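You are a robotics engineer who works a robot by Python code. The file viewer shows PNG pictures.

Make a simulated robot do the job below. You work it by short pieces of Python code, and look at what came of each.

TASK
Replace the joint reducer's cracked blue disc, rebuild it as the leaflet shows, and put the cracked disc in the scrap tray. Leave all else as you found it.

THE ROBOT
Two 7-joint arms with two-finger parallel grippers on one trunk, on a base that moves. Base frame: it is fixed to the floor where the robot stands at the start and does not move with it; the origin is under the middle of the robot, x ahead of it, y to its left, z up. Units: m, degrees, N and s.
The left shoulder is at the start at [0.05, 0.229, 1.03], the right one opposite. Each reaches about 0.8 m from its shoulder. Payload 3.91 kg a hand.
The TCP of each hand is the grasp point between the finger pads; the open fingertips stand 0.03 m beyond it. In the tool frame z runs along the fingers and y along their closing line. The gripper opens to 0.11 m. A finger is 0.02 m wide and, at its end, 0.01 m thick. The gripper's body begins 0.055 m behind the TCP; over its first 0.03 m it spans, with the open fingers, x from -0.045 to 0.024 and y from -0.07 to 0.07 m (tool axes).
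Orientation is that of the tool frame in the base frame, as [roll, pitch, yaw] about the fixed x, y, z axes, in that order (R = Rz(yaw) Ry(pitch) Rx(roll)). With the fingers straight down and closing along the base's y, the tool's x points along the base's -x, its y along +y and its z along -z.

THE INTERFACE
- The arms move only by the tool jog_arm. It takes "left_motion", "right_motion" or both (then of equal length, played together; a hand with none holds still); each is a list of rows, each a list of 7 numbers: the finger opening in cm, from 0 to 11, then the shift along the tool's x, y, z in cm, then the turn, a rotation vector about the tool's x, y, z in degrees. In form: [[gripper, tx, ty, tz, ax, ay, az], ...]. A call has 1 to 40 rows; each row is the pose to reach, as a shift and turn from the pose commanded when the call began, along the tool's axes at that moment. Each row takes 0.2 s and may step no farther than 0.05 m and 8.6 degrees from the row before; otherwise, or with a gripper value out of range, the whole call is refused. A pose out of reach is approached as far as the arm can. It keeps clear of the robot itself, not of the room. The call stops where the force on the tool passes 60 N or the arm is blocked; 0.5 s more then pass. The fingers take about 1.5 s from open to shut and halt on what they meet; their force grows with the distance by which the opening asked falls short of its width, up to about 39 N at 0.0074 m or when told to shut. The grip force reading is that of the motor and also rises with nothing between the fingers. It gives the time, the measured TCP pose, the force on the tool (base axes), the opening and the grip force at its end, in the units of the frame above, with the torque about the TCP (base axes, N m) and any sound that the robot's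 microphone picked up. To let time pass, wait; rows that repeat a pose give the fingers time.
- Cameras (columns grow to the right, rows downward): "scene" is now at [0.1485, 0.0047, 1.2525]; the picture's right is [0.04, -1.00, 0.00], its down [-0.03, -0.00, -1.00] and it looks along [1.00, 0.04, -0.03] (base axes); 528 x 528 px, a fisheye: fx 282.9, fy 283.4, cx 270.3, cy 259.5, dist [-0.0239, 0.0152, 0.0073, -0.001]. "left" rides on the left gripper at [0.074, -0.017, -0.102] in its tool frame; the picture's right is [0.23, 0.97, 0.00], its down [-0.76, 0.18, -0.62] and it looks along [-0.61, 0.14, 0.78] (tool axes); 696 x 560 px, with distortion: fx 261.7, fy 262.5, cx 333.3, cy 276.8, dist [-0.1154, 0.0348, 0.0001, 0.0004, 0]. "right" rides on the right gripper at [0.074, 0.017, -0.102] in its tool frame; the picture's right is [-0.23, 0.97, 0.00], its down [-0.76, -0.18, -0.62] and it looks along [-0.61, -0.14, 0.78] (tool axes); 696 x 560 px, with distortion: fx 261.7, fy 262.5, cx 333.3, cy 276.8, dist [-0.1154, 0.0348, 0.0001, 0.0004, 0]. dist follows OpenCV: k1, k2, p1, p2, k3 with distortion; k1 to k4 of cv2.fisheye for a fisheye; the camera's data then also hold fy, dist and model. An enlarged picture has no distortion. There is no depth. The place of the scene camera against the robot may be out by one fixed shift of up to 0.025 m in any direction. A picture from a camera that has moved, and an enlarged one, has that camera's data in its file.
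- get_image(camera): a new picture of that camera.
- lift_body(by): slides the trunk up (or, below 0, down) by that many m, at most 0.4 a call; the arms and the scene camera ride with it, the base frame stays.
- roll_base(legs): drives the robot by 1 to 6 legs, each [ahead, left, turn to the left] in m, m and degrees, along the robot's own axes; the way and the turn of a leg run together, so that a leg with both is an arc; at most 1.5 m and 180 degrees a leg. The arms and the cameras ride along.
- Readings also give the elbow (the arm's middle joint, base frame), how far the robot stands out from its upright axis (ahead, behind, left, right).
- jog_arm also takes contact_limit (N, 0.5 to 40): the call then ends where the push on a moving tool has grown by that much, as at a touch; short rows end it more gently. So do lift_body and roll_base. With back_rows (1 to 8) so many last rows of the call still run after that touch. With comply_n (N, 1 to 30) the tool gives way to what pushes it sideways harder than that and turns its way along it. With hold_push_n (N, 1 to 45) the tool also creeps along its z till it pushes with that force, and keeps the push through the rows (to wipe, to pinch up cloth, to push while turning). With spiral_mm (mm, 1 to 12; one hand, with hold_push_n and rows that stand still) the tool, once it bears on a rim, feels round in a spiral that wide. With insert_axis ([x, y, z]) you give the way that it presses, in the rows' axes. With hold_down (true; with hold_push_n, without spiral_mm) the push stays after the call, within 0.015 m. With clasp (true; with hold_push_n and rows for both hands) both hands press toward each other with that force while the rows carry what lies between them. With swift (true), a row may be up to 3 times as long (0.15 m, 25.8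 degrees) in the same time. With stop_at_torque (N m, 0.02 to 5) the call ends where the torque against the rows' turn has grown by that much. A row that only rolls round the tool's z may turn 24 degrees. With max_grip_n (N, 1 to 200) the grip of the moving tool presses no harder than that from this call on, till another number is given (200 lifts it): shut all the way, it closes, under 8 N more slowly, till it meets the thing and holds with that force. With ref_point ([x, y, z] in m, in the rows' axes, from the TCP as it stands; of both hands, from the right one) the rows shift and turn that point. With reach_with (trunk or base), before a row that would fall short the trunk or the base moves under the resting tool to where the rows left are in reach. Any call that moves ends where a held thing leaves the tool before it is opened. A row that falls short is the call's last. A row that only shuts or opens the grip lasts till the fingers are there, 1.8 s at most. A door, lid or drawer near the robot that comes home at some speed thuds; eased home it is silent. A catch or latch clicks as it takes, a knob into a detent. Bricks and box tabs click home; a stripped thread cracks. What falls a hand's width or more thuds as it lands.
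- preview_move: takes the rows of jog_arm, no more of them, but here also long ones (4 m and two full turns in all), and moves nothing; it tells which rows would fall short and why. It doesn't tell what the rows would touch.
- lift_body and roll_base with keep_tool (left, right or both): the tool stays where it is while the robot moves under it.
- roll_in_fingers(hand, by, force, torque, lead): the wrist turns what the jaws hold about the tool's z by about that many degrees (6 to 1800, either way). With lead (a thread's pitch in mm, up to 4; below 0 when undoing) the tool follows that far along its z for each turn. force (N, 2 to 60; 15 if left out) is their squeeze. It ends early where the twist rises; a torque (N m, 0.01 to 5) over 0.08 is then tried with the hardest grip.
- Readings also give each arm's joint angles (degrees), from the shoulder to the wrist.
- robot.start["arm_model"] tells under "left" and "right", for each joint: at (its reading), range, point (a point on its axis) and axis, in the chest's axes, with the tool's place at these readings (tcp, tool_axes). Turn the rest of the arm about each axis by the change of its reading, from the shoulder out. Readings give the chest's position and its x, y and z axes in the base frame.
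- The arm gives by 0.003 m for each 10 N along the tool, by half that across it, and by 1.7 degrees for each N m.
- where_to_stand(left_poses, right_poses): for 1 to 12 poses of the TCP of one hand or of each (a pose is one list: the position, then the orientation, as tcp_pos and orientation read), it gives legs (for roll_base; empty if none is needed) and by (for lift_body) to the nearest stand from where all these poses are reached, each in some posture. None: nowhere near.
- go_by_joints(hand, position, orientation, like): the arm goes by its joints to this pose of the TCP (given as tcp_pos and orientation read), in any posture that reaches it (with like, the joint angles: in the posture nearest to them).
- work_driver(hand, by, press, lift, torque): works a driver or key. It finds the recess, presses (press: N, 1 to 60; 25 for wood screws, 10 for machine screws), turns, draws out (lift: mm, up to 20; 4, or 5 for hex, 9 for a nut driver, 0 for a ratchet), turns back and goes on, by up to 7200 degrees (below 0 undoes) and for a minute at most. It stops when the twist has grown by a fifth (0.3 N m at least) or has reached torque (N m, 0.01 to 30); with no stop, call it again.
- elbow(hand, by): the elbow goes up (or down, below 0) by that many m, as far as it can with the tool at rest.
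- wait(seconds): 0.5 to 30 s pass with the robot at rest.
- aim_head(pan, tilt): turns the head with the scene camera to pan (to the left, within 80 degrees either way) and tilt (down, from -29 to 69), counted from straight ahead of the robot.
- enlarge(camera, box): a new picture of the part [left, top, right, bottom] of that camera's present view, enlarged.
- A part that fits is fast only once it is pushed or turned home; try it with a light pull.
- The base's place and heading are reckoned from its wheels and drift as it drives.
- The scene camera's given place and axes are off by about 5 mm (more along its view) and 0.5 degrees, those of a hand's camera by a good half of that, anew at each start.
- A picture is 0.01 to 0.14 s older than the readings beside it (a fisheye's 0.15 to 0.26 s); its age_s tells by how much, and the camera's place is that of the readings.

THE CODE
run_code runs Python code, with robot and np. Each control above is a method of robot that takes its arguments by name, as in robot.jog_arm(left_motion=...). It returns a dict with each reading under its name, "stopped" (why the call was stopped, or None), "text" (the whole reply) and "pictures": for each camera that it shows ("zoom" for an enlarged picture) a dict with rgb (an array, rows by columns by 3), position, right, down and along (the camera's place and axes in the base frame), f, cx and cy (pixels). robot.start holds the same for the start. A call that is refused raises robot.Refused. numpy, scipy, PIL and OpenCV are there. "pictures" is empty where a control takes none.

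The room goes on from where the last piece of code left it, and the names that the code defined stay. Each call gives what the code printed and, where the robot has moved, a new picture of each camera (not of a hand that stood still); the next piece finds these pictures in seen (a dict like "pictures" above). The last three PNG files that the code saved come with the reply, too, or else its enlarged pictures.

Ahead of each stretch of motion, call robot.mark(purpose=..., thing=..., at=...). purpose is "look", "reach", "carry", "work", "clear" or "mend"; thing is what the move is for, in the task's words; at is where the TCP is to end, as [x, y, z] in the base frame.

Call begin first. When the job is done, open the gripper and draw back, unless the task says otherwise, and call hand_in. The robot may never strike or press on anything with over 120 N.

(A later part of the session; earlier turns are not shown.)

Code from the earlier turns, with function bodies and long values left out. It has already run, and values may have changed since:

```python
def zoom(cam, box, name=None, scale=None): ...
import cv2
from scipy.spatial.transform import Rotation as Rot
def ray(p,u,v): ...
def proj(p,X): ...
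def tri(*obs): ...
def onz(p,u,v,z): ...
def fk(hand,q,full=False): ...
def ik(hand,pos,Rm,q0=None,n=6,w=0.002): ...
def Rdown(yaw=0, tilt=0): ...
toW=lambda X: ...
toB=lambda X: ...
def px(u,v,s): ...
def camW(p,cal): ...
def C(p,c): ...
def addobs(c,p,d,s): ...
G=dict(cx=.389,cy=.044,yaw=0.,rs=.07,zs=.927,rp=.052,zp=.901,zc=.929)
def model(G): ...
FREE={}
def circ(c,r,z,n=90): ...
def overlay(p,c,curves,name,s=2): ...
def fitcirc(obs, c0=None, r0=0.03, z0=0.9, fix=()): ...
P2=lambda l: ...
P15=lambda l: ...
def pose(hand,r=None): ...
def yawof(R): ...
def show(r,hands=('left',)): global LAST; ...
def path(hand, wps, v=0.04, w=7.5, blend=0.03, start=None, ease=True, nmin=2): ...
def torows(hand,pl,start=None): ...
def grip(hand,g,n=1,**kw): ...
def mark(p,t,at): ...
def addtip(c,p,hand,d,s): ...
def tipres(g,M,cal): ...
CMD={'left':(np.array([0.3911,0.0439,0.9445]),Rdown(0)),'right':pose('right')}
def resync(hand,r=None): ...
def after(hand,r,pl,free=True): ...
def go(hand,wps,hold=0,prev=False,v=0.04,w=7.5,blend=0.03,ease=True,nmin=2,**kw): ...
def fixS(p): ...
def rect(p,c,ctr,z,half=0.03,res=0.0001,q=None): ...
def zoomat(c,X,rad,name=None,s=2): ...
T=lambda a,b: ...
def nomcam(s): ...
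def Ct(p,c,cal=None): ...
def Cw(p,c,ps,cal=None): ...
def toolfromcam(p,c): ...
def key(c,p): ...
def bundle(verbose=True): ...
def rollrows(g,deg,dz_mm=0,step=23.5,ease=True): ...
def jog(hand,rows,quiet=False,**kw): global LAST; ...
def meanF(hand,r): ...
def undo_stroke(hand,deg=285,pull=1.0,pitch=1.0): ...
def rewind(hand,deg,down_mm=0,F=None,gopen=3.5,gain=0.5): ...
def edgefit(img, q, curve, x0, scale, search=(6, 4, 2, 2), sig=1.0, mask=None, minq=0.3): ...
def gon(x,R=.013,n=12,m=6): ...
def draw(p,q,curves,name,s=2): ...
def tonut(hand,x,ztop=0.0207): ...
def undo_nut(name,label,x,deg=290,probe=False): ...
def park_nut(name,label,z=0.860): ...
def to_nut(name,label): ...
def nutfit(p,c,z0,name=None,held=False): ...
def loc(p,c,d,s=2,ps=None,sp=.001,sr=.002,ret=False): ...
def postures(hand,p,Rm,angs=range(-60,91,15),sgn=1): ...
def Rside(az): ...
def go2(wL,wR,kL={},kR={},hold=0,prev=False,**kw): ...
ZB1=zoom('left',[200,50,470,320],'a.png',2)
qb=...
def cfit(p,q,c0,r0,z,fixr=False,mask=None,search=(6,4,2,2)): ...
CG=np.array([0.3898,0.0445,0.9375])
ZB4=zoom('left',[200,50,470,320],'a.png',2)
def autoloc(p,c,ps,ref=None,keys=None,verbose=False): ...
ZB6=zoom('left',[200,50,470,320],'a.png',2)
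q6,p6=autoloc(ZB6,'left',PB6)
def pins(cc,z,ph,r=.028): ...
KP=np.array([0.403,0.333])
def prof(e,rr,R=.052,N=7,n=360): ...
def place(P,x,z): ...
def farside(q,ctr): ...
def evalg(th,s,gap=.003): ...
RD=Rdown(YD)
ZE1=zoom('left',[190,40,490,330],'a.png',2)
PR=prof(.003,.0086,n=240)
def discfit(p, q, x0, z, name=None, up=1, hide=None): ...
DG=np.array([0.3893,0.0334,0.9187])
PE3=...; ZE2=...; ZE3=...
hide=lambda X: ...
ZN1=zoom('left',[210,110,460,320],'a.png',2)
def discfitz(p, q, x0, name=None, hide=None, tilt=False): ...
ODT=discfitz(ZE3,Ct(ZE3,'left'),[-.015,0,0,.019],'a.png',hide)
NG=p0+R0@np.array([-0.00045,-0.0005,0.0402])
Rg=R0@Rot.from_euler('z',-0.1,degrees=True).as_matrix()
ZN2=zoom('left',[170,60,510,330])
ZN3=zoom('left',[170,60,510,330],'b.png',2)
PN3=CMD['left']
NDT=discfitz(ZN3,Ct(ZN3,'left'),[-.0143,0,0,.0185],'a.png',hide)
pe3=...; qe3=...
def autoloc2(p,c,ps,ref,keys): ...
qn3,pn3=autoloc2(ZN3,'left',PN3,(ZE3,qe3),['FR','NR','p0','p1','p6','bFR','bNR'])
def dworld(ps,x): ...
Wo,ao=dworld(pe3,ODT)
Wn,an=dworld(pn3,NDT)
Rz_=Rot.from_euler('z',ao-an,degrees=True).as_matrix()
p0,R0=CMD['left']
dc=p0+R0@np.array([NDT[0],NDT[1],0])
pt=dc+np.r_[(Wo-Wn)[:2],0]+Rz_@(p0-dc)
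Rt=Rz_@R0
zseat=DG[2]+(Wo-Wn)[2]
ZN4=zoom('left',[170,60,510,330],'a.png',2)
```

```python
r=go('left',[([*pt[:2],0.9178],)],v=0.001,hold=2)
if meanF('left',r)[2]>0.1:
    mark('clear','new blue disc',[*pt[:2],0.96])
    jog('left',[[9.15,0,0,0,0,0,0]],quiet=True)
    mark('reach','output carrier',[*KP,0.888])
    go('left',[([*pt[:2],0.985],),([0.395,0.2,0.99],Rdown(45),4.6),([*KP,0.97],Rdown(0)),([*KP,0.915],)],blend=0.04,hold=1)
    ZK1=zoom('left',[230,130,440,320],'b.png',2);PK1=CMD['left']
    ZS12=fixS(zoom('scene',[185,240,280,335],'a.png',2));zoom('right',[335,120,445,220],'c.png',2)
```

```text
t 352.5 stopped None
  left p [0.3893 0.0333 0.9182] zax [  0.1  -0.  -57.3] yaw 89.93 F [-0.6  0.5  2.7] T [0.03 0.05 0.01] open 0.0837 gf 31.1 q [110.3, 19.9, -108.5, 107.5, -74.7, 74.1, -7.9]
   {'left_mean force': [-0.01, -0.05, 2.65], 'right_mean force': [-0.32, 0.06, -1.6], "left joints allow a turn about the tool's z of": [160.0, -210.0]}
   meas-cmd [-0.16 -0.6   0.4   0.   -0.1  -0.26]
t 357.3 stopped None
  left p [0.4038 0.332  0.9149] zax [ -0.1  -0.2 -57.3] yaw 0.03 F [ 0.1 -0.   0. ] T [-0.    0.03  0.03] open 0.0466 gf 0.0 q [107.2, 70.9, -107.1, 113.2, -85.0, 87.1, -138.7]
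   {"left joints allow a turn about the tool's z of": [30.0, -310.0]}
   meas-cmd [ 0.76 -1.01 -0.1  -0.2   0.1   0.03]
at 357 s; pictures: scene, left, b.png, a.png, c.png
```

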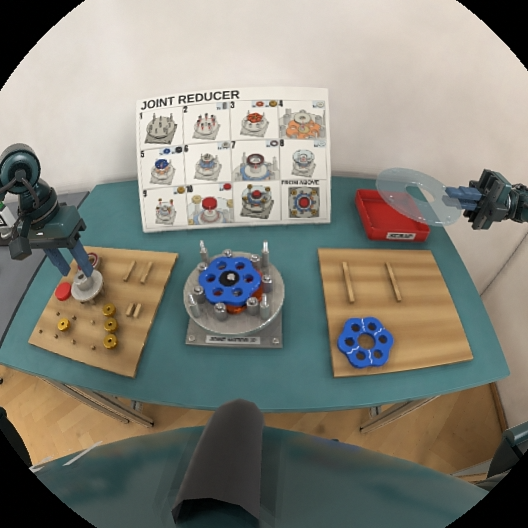

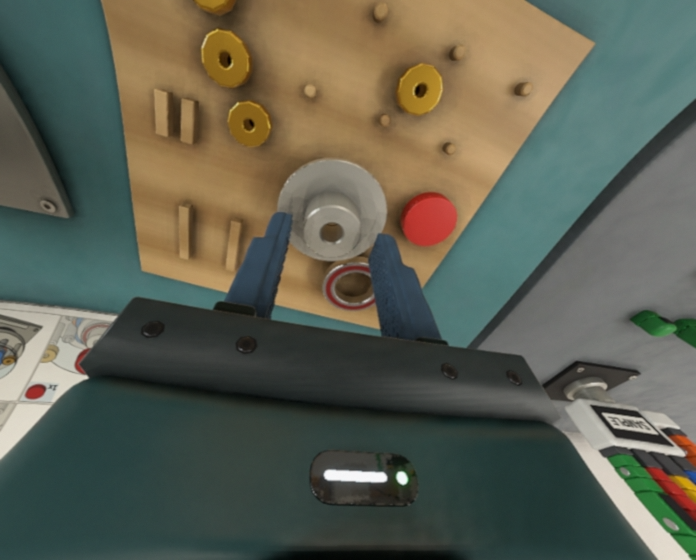

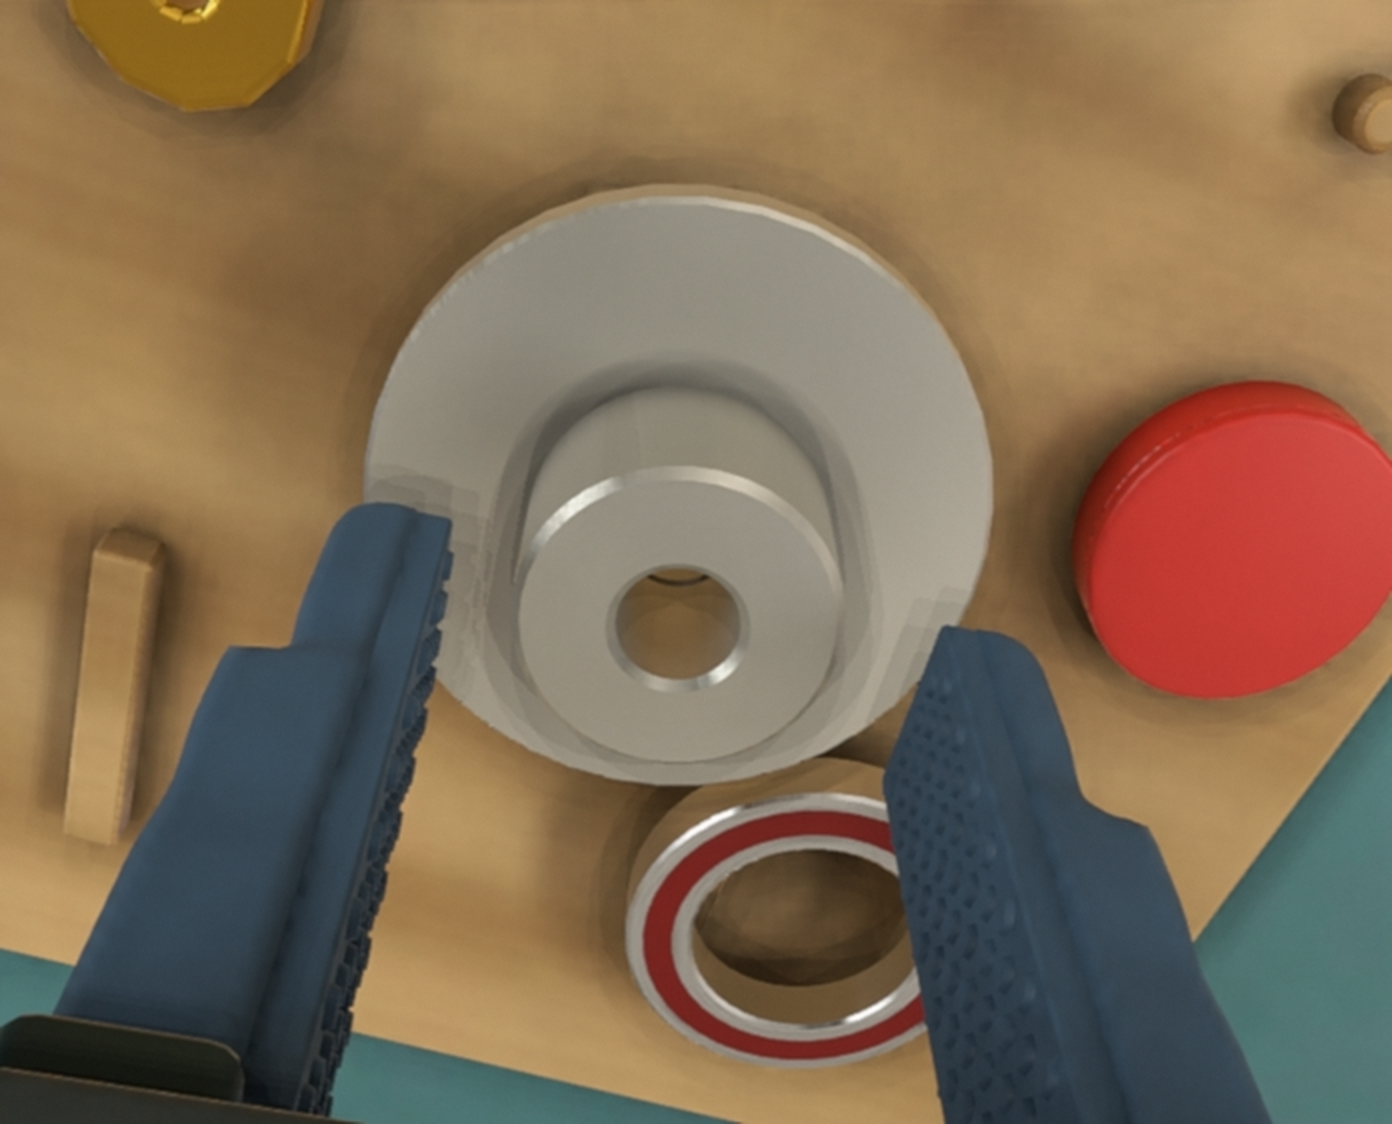

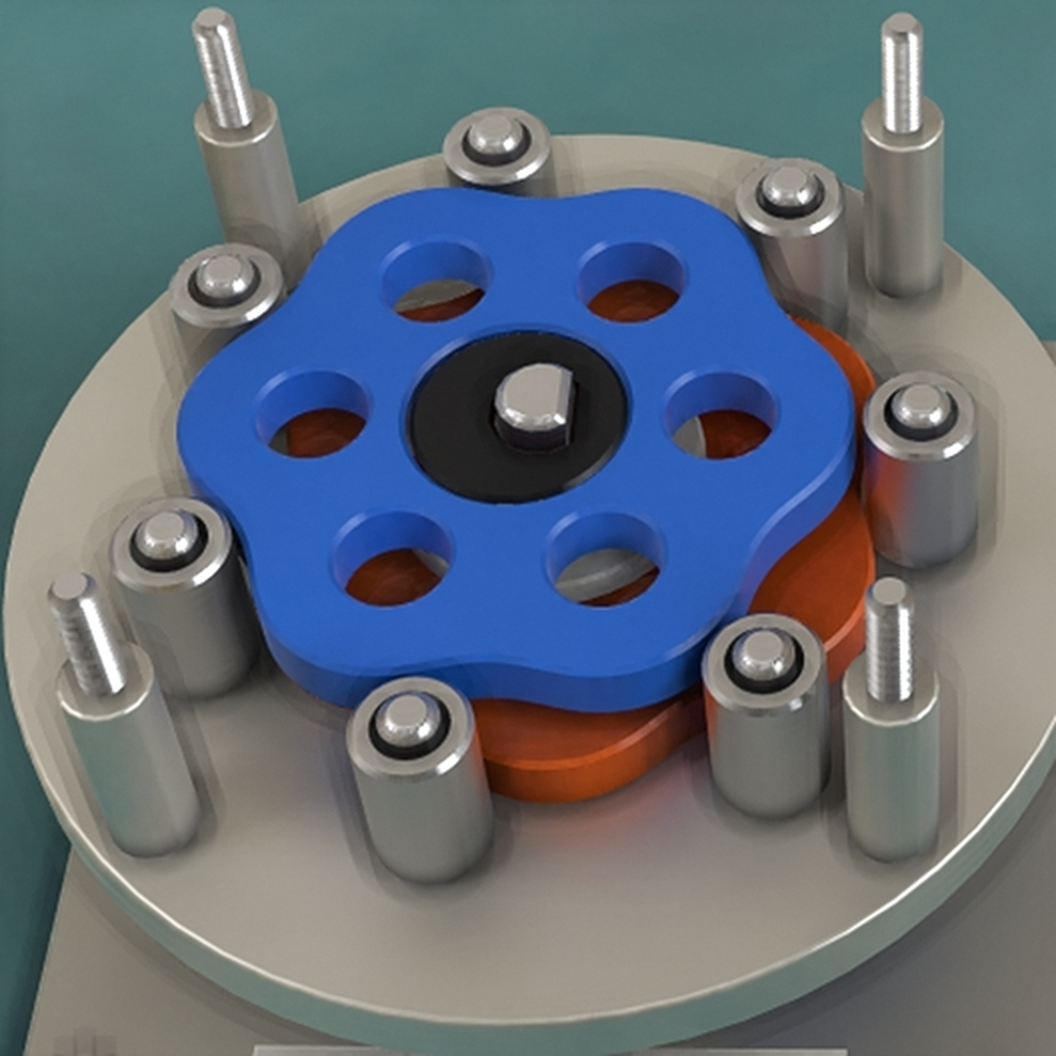

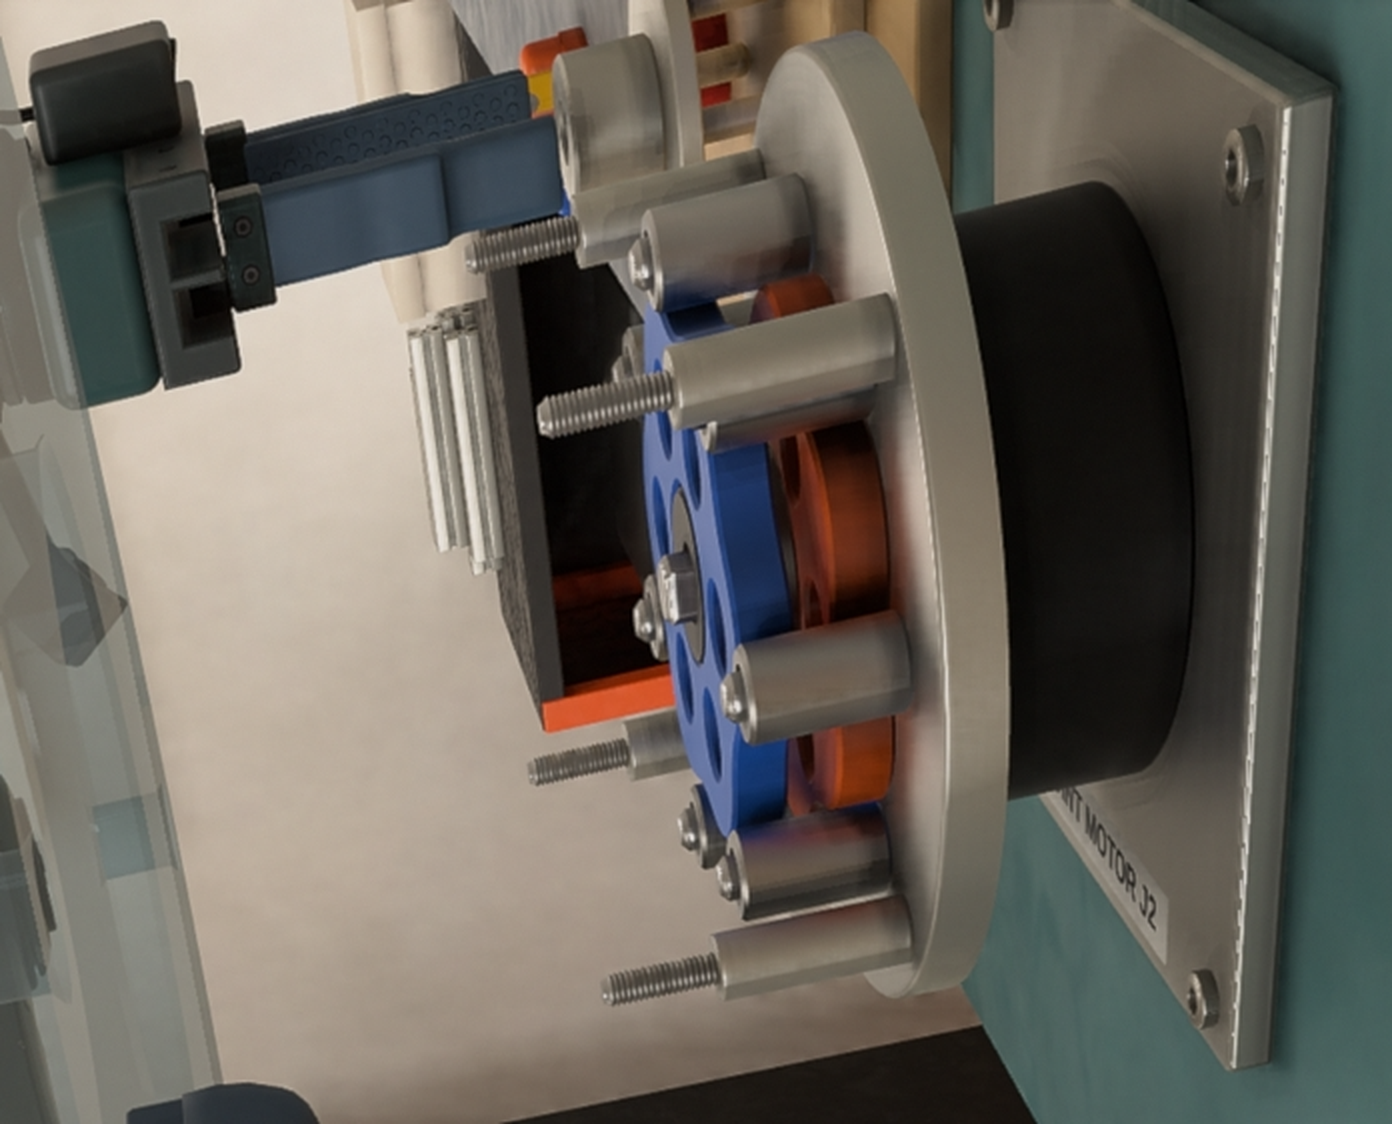

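```python
def hubfit(p,z): return cfit(p,Ct(p,'left'),(0,0),.0065,z,search=(10,6,3,2))
h0=hubfit(ZB6,.0115);h1=hubfit(ZK1,.0380);print(h0,h1,hubfit(ZB4,.0358))
p0,R0=CMD['left'];d=np.r_[(h1[0]-h0[0])[:2],0];KG=p0+R0@d;KG[2]=0.8885;print(KG)
assert np.abs(d).max()<.002
go('left',[(KG,)],v=0.012,hold=1)
jog('left',[[0,0,0,0,0,0,0]]*2,max_grip_n=30)
mark('carry','output carrier',CG)
go('left',[([*KG[:2],1.02],),([CG[0],CG[1]+0.005,1.025],),([*CG[:2],0.9725],)],blend=0.04,v=0.035,hold=2)
ZK2=zoom('left',[200,50,470,320],'a.png',2);PK2=CMD['left']
ZS13=fixS(zoom('scene',[180,215,280,315],'b.png',2));ZR13=zoom('right',[335,120,445,220],'c.png',2)
qk2,pk2=autoloc2(ZK2,'left',PK2,(ZB6,q6),['NL','NR','p0','p4','p5','p6','bNR','bNL'])
h2=hubfit(ZK2,.0115);print(h2,'tool now',pk2[0],'then',p6[0])
```

```text
(array([0.    , 0.0002, 0.0065]), 0.01, 120) (array([-0.0008, -0.0001,  0.0066]), 0.23, 116) (array([-0.0007,  0.0009,  0.0065]), 0.03, 120)
[0.4038 0.3327 0.8885]
t 358.6 stopped None
  left p [0.403  0.3314 0.888 ] zax [ -0.1  -0.2 -57.3] yaw 0.13 F [0.5 0.2 0.7] T [ 0.01 -0.01 -0.02] open 0.0466 gf 0.1 q [103.8, 70.7, -108.2, 113.3, -87.7, 83.4, -138.2]
   {"left joints allow a turn about the tool's z of": [30.0, -310.0]}
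   meas-cmd [-0.83 -1.36 -0.5  -0.2   0.1   0.13]
t 359.8 stopped None
  left p [0.4031 0.3312 0.8878] zax [ -0.1  -0.1 -57.3] yaw 0.13 F [-0.9  0.1 -0.4] T [-0.01 -0.04  0.02] open 0.0343 gf 26.8 q [103.8, 70.7, -108.3, 113.3, -87.7, 83.4, -138.1]
   {'left_mean force': [-0.32, -0.28, 0.08], 'right_mean force': [-0.1, -0.09, -1.44], "left joints allow a turn about the tool's z of": [30.0, -310.0]}
   meas-cmd [-0.76 -1.48 -0.7  -0.1   0.1   0.13]
t 363.3 stopped None
  left p [0.3892 0.0455 0.9742] zax [ -0.1  -0.1 -57.3] yaw 0.13 F [ 0.4 -0.9 -1.4] T [-0.    0.03 -0.02] open 0.0343 gf 26.5 q [110.5, 24.1, -99.4, 107.5, -72.3, 83.7, -99.1]
   {'left_mean force': [0.09, -0.21, -2.01], 'right_mean force': [0.05, 0.06, -1.52], "left joints allow a turn about the tool's z of": [70.0, -300.0]}
   meas-cmd [-1.33  0.14  1.7  -0.1   0.1   0.13]
marks ['NL', 'NR', 'p0', 'p4', 'p5', 'p6', 'bNR', 'bNL']
loc [-0.54  0.11 -0.41] [-0.03  0.    0.02] maxres 0.3
(array([-0.0006,  0.0003,  0.0066]), 0.03, 120) tool now [0.39   0.0455 0.9721] then [0.3911 0.0448 0.9723]
at 363 s; pictures: scene, left, a.png, b.png, c.png
```

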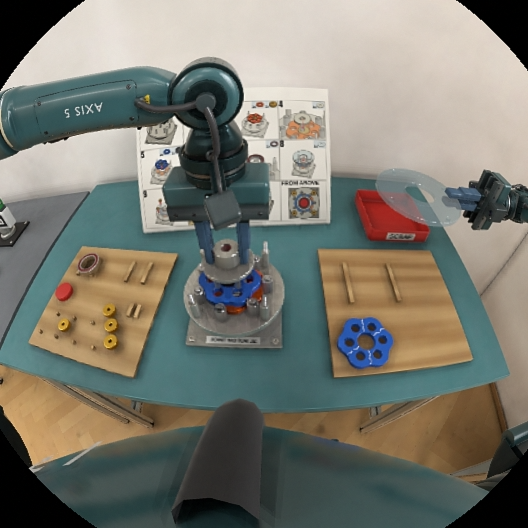

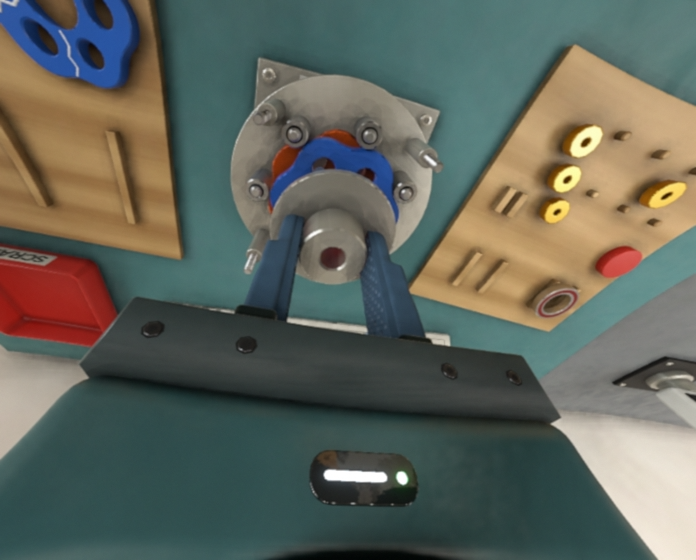

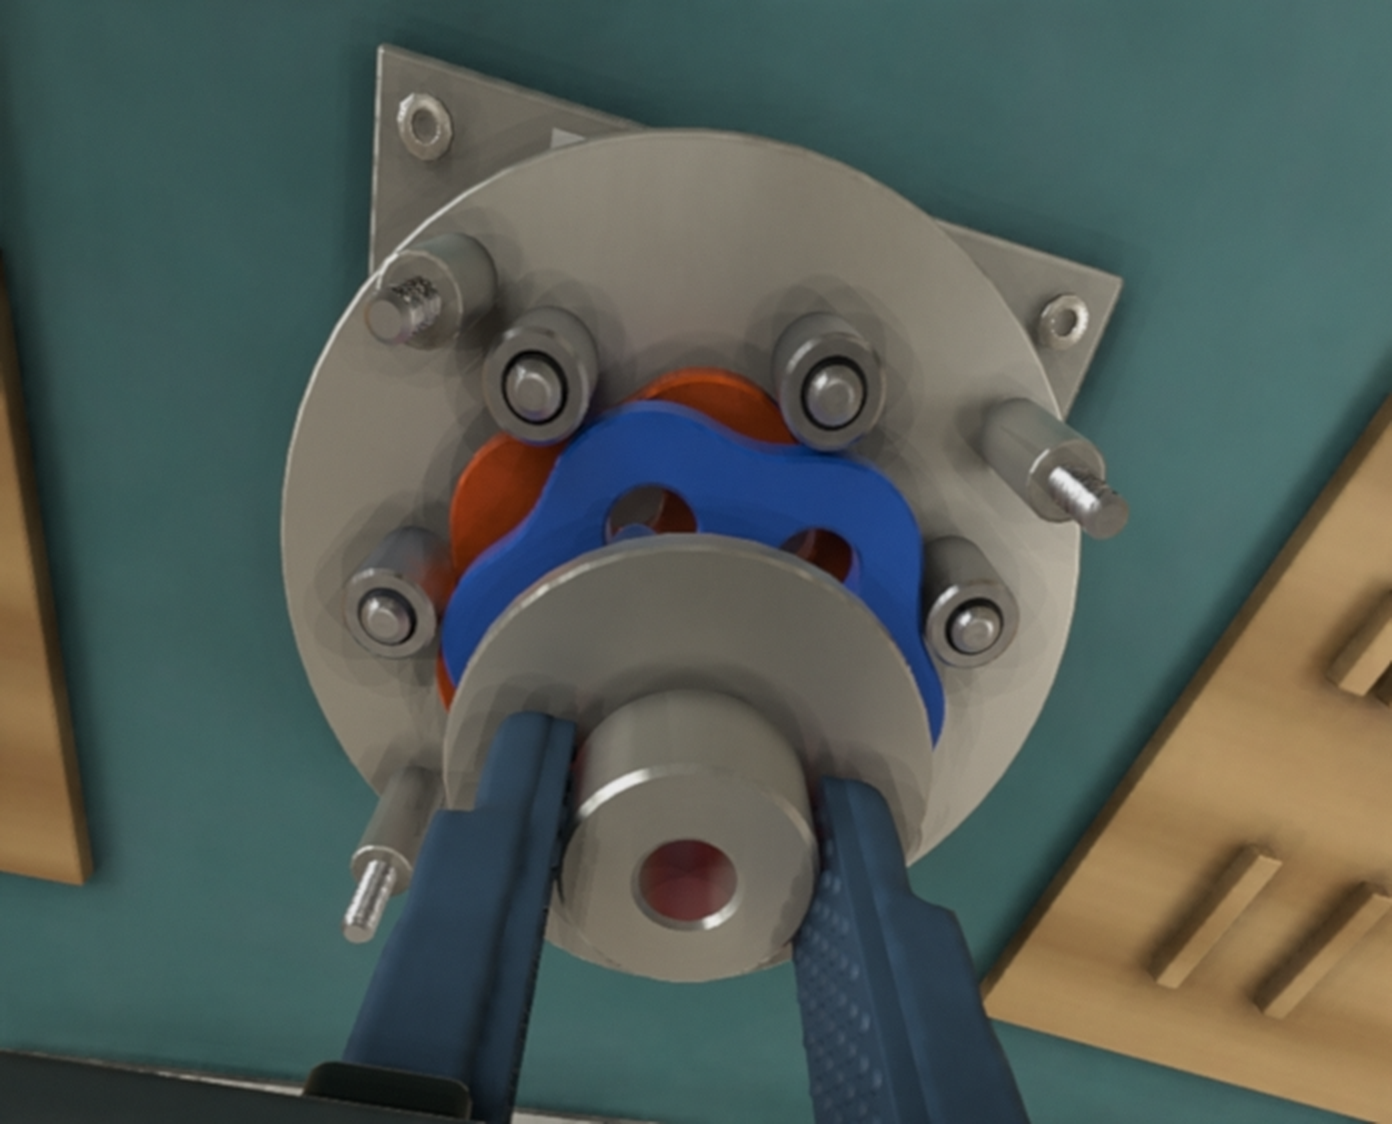

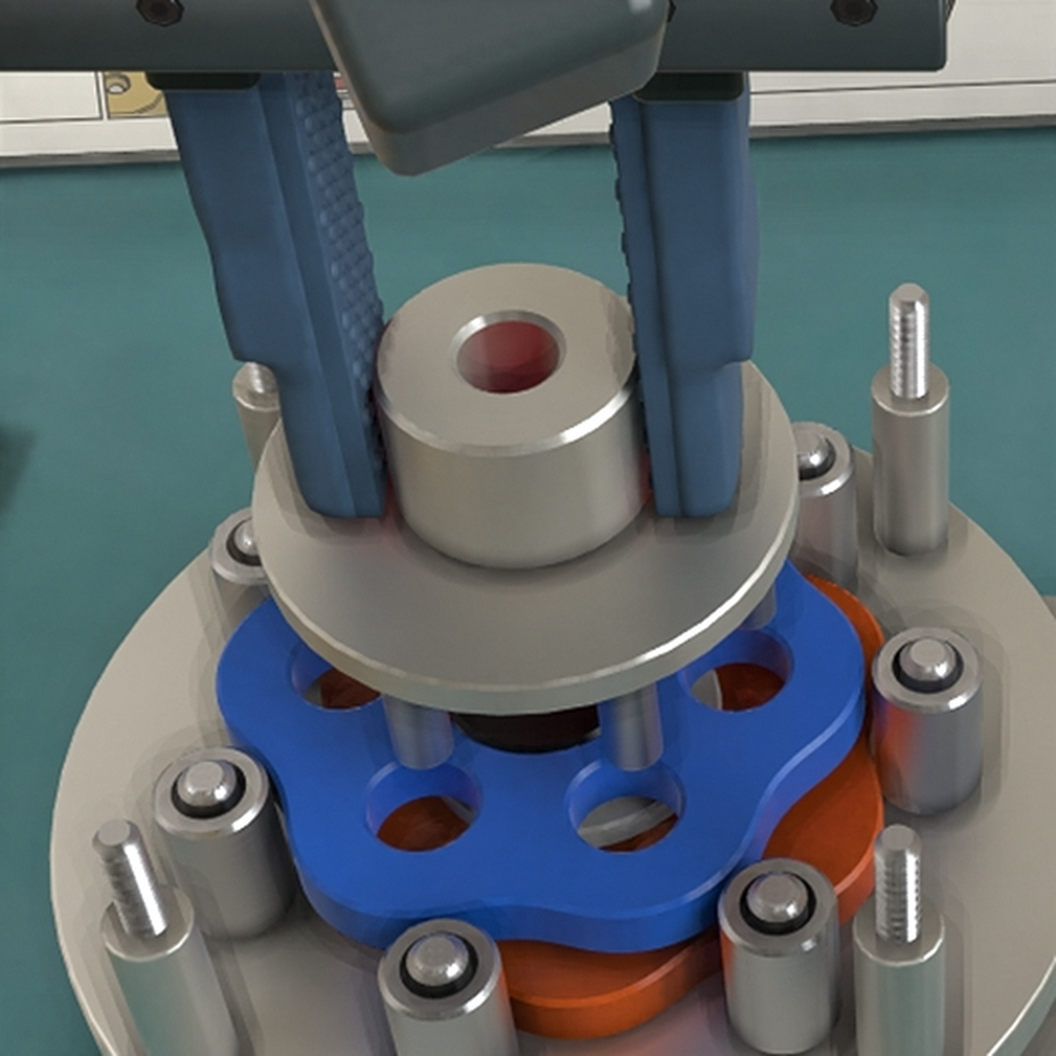

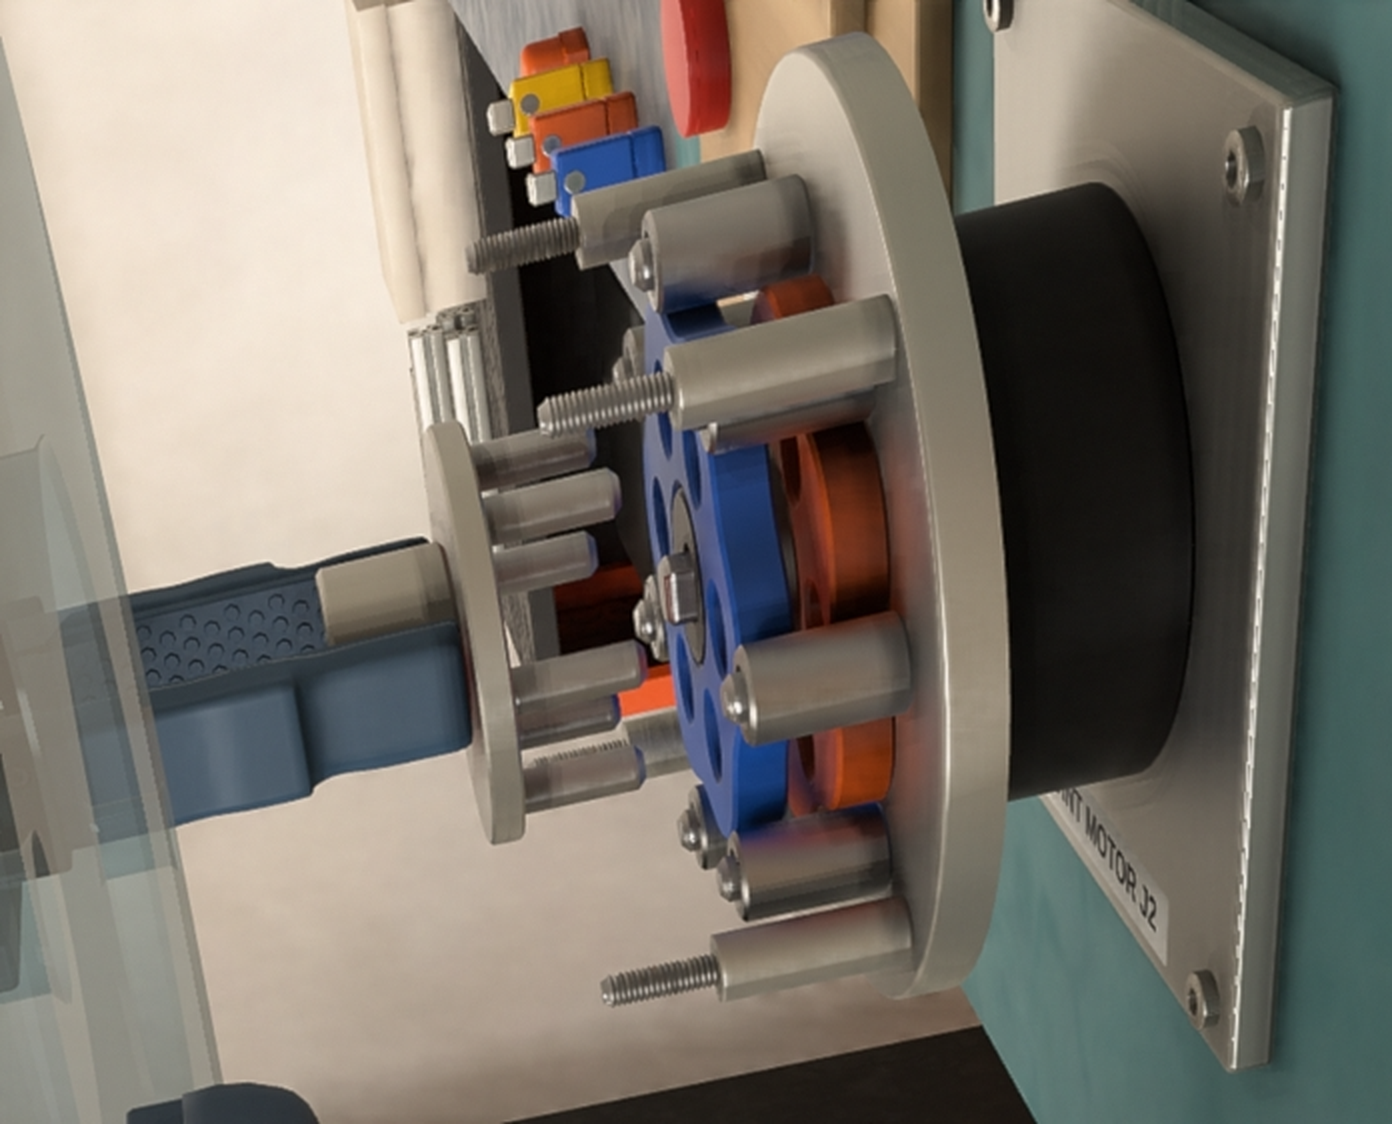

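```python
import inspect
CG=np.array([0.3912,0.0445,0.9375])
mark('carry','carrier',CG)
r=go('left',[(np.r_[CG[:2],0.9665],None,0),(np.r_[CG[:2],0.9545],None,0)],v=0.0022,blend=0.002,contact_limit=4)
print(meanF('left',r))
zoom('right',[335,120,445,220],'a.png')
zoom('scene',[180,215,280,315],'b.png')
zoom('left',[200,50,470,320],'c.png')
```

```text
t 365.8 stopped None
  left p [0.3914 0.0434 0.9547] zax [ -0.1  -0.1 -57.3] yaw 0.13 F [ 0.1  0.5 -1. ] T [ 0.    0.   -0.01] open 0.0343 gf 26.9 q [108.7, 23.6, -100.6, 107.6, -74.4, 82.1, -98.6]
   {"left joints allow a turn about the tool's z of": [70.0, -300.0]}
   meas-cmd [ 0.23 -1.07  0.2  -0.1   0.1   0.13]
[ 0.1199  0.4854 -1.    ]
at 366 s; pictures: scene, left, a.png, b.png, c.png
```

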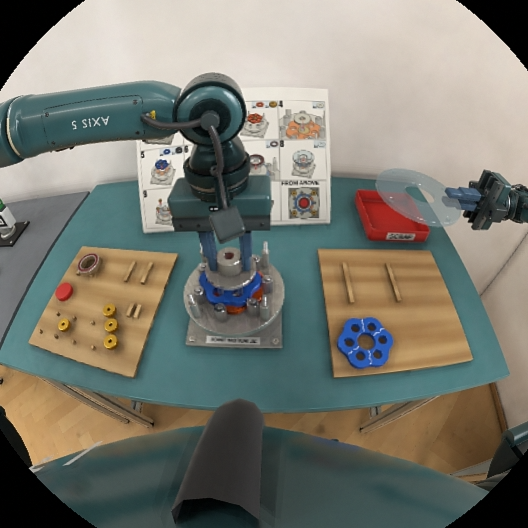

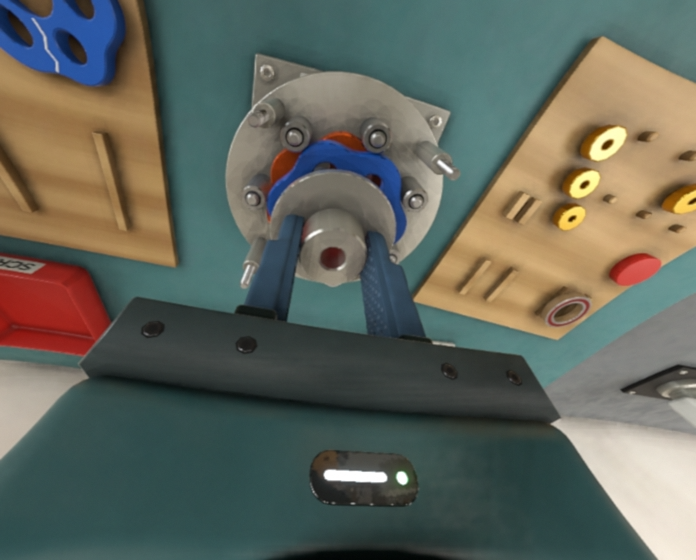

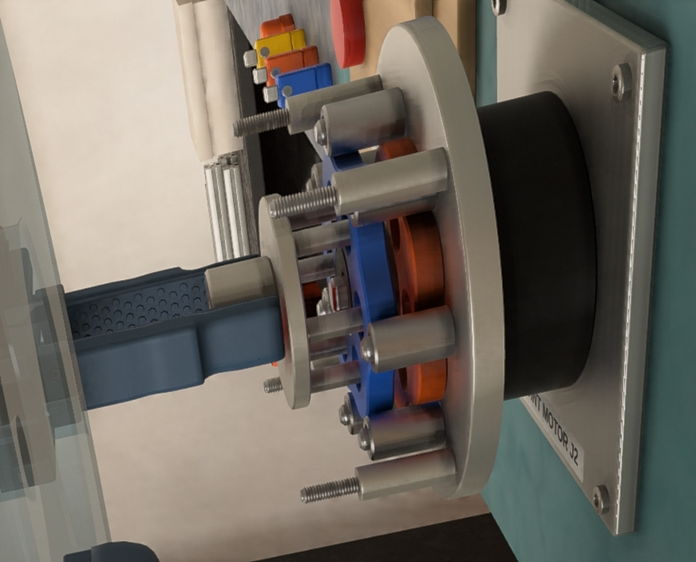

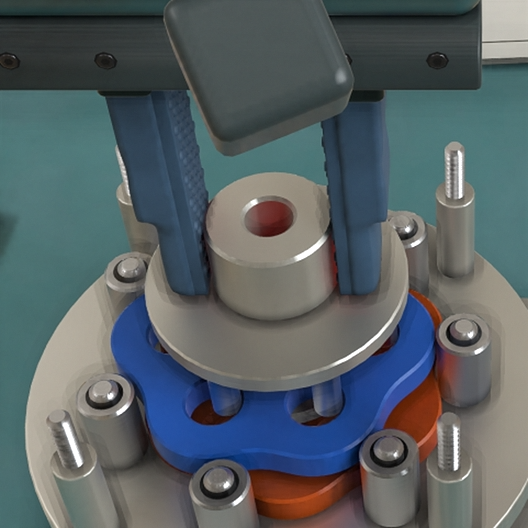

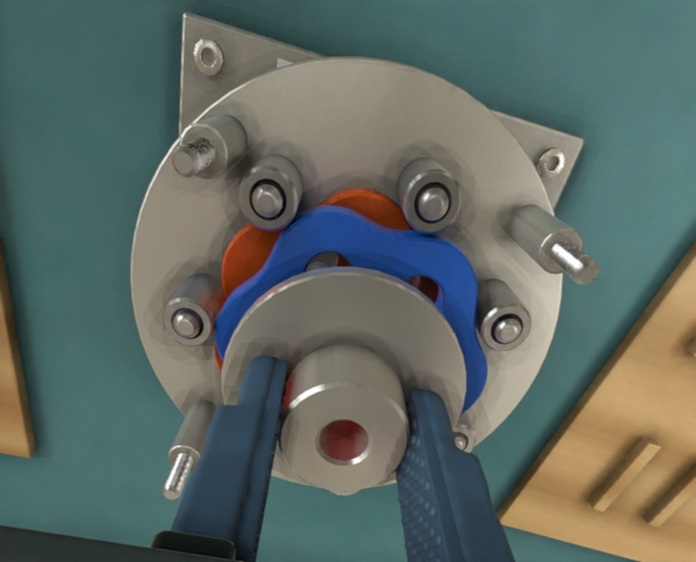

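```python
r=go('left',[(np.r_[CG[:2],0.9375],None,0)],v=0.002,blend=0.002,contact_limit=4,hold=2)
print(meanF('left',r))
zoom('right',[335,120,445,220],'a.png')
zoom('scene',[180,215,280,315],'b.png')
p=zoom('left',[200,50,470,320],'c.png')
```

```text
t 368.6 stopped stopped in row 11 (left hand): the force on the tool changed by as much as was asked; the commanded pose now lies on the row's line, as far along as the tool got
  left p [0.3916 0.0439 0.9413] zax [ -0.1  -0.1 -57.3] yaw 0.13 F [ 0.4  0.1 -2.3] T [ 0.05 -0.   -0.01] open 0.0343 gf 26.7 q [108.3, 23.5, -102.5, 108.1, -75.4, 80.1, -98.4]
   {"left joints allow a turn about the tool's z of": [70.0, -300.0], 'stopped in row 11 (left hand)': "the force on the tool changed by as much as was asked; the commanded pose now lies on the row's line, as far along as the tool got"}
   resynced [0.3916 0.0439 0.942 ]
[ 0.4363  0.0983 -2.3   ]
at 369 s; pictures: scene, left, a.png, b.png, c.png
```

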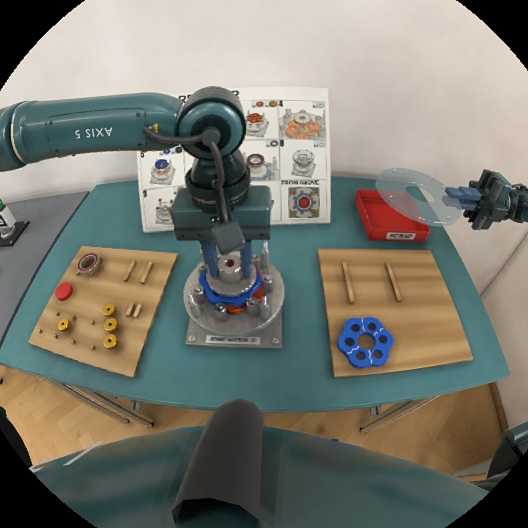

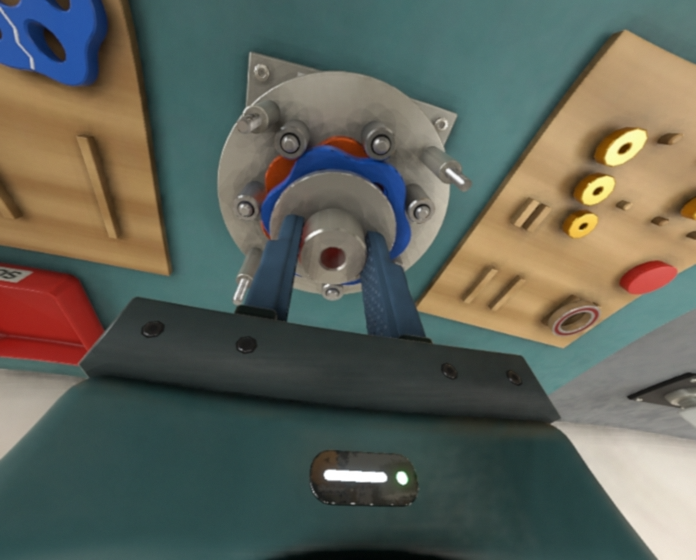

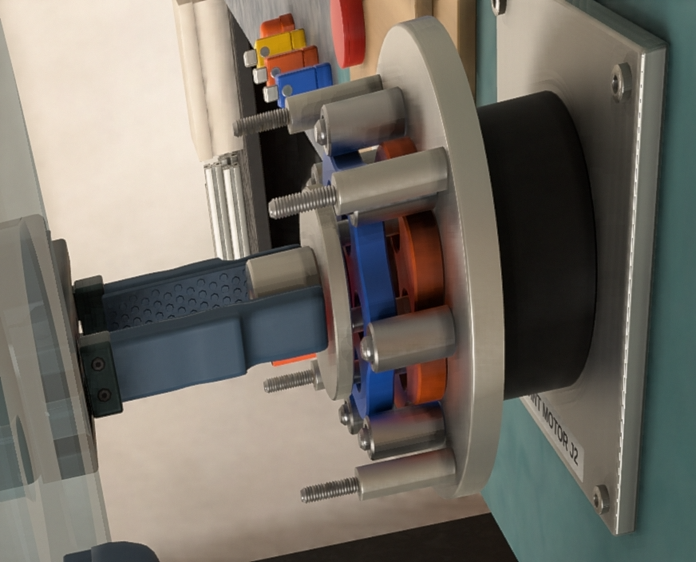

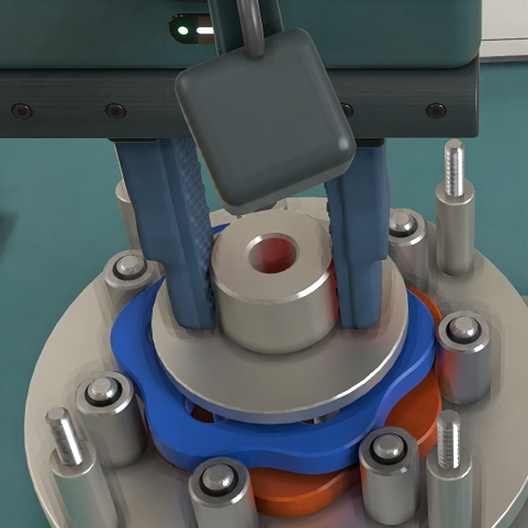

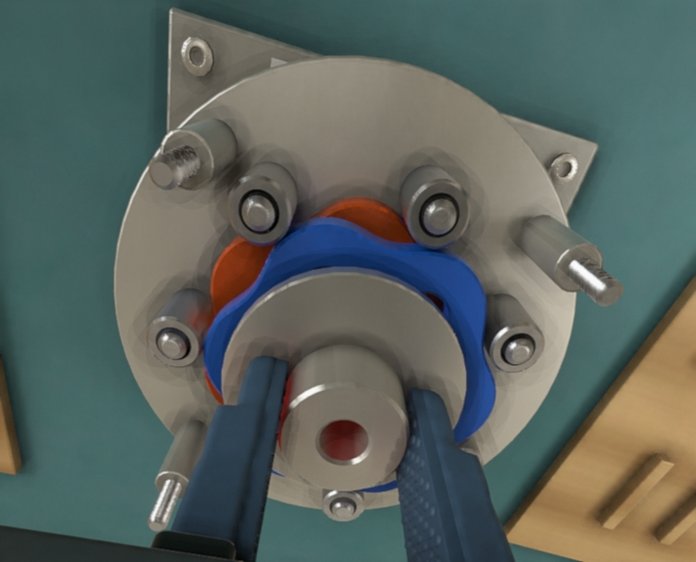

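```python
CMD['left']=(np.r_[CG[:2],CMD['left'][0][2]],Rdown(0))
print(r['text'])
print(hubfit(p,0.0105))
print(autoloc2(p,'left',CMD['left'],(ZB1,qb),['NL','NR','p0','p4','p5','p6','bNR','bNL']))
```

```text
t: 368.6
left_tcp_pos: [0.8121, -0.2286, 0.9413]
left_orientation: [-179.9, -0.1, -166.0]
left_contact_force: [0.4, 0.2, -2.3]
left_wrist_torque: [0.05, 0.01, -0.01]
left_opening: 0.0343
left_grip_force: 26.7
left_joint angles: [108.3, 23.5, -102.5, 108.1, -75.4, 80.1, -98.4]
left_elbow: [0.6796, 0.0401, 1.1774]
right_tcp_pos: [1.0048, -0.5849, 0.9911]
right_orientation: [-89.9, 0.0, 15.9]
right_contact_force: [-0.6, -0.4, -1.6]
right_wrist_torque: [-0.14, -0.03, 0.01]
right_opening: 0.0076
right_grip_force: 39.0
right_joint angles: [95.0, 59.4, -121.8, 57.2, 14.9, 97.8, -21.5]
right_elbow: [0.7745, -0.7859, 1.0956]
left joints allow a turn about the tool's z of: [70.0, -300.0]
trunk travel left (down, up): [-0.309, 0.194]
robot x, y, heading: [0.4413, -0.3615, 13.9]
stands out: [0.599, 0.295, 0.394, 0.573]
chest position: [0.4419, -0.3649, 1.0896]
chest axes: [[0.9709, 0.2397, -0.0003], [-0.2397, 0.9709, 0.0], [0.0003, 0.0, 1.0]]
head pan, tilt: [0.1, 47.9]
stopped in row 11 (left hand): the force on the tool changed by as much as was asked; the commanded pose now lies on the row's line, as far along as the tool got
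(array([0.    , 0.0002, 0.0065]), 0.12, 120)
marks ['NL', 'NR', 'p0', 'p4', 'p5', 'p6', 'bNR', 'bNL']
loc [ 0.23 -0.42 -1.64] [-0.07 -0.07  0.1 ] maxres 0.9
({'position': array([0.3172, 0.0267, 1.0404]), 'right': array([-0.2319,  0.9727,  0.0016]), 'down': array([0.7591, 0.1799, 0.6256]), 'along': array([ 0.6083,  0.1463, -0.7801]), 'f': 502.0, 'cx': 344.7, 'cy': 476.3, 'age_s': 0.132, 'rgb': array([[[ 61,  91,  87],
        [ 60,  90,  87],
        [ 61,  90,  88],
        ...,
        [ 80, 114, 114],
        [ 81, 116, 114],
        [ 82, 116, 114]],

       [[ 60,  90,  87],
        [ 60,  90,  87],
        [ 62,  92,  89],
        ...,
        [ 80, 115, 113],
        [ 82, 116, 115],
        [ 80, 113, 112]],

       [[ 61,  90,  88],
        [ 60,  91,  88],
        [ 60,  91,  88],
        ...,
        [ 80, 113, 113],
        [ 80, 113, 113],
        [ 81, 113, 113]],

       ...,

       [[ 38,  45,  44],
        [ 39,  46,  45],
        [ 40,  47,  45],
        ...,
        [168, 135,  87],
        [168, 134,  86],
        [171, 137,  89]],

       [[ 40,  47,  46],
        [ 41,  47,  45],
        [ 41,  48,  46],
        ...,
        [170, 137,  88],
        [172, 139,  90],
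        [174, 140,  92]],

       [[ 41,  48,  46],
        [ 42,  48,  47],
        [ 43,  49,  47],
        ...,
        [172, 139,  91],
        [172, 139,  90],
        [173, 139,  91]]], shape=(562, 696, 3), dtype=uint8)}, (array([0.3914, 0.0441, 0.9404]), array([[-1.    , -0.0017,  0.0012],
       [-0.0017,  1.    , -0.0013],
       [-0.0012, -0.0013, -1.    ]])))
at 369 s; pictures: none, as the robot has not moved
```

```python
CMD['left']=(np.r_[CG[:2],0.941],Rdown(0))
CG2=np.array([0.3907,0.0448,0.9368])
r=go('left',[(np.r_[CG2[:2],0.9398],None,0),(CG2,None,0)],v=0.001,blend=0.001,contact_limit=6,hold=3)
print(meanF('left',r))
zoom('right',[335,120,445,220],'a.png')
zoom('scene',[180,215,280,315],'b.png')
p=zoom('left',[200,50,470,320],'c.png')
print(hubfit(p,0.0105));a=autoloc2(p,'left',CMD['left'],(ZB1,qb),['NL','NR','p0','p4','p5','p6','bNR','bNL']);print(a[1][0])
```

```text
t 370.8 stopped None
  left p [0.3904 0.044  0.9361] zax [ -0.1  -0.1 -57.3] yaw 0.13 F [0.5 1.  1.1] T [0.01 0.01 0.  ] open 0.0343 gf 26.1 q [107.9, 23.4, -102.8, 108.2, -75.8, 79.8, -98.2]
   {'left_mean force': [-0.07, 0.15, 0.52], 'right_mean force': [-0.24, -0.43, -1.44], "left joints allow a turn about the tool's z of": [70.0, -300.0]}
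   meas-cmd [-0.27 -0.81 -0.7  -0.1   0.1   0.13]
[-0.032   0.1624  0.52  ]
(array([0.0001, 0.0002, 0.0065]), 0.21, 120)
marks ['NL', 'NR', 'p0', 'p4', 'p5', 'p6', 'bNR', 'bNL']
loc [ 0.32 -0.62 -0.26] [-0.06 -0.07  0.09] maxres 0.9
[0.391  0.0442 0.9365]
at 371 s; pictures: scene, left, a.png, b.png, c.png
```

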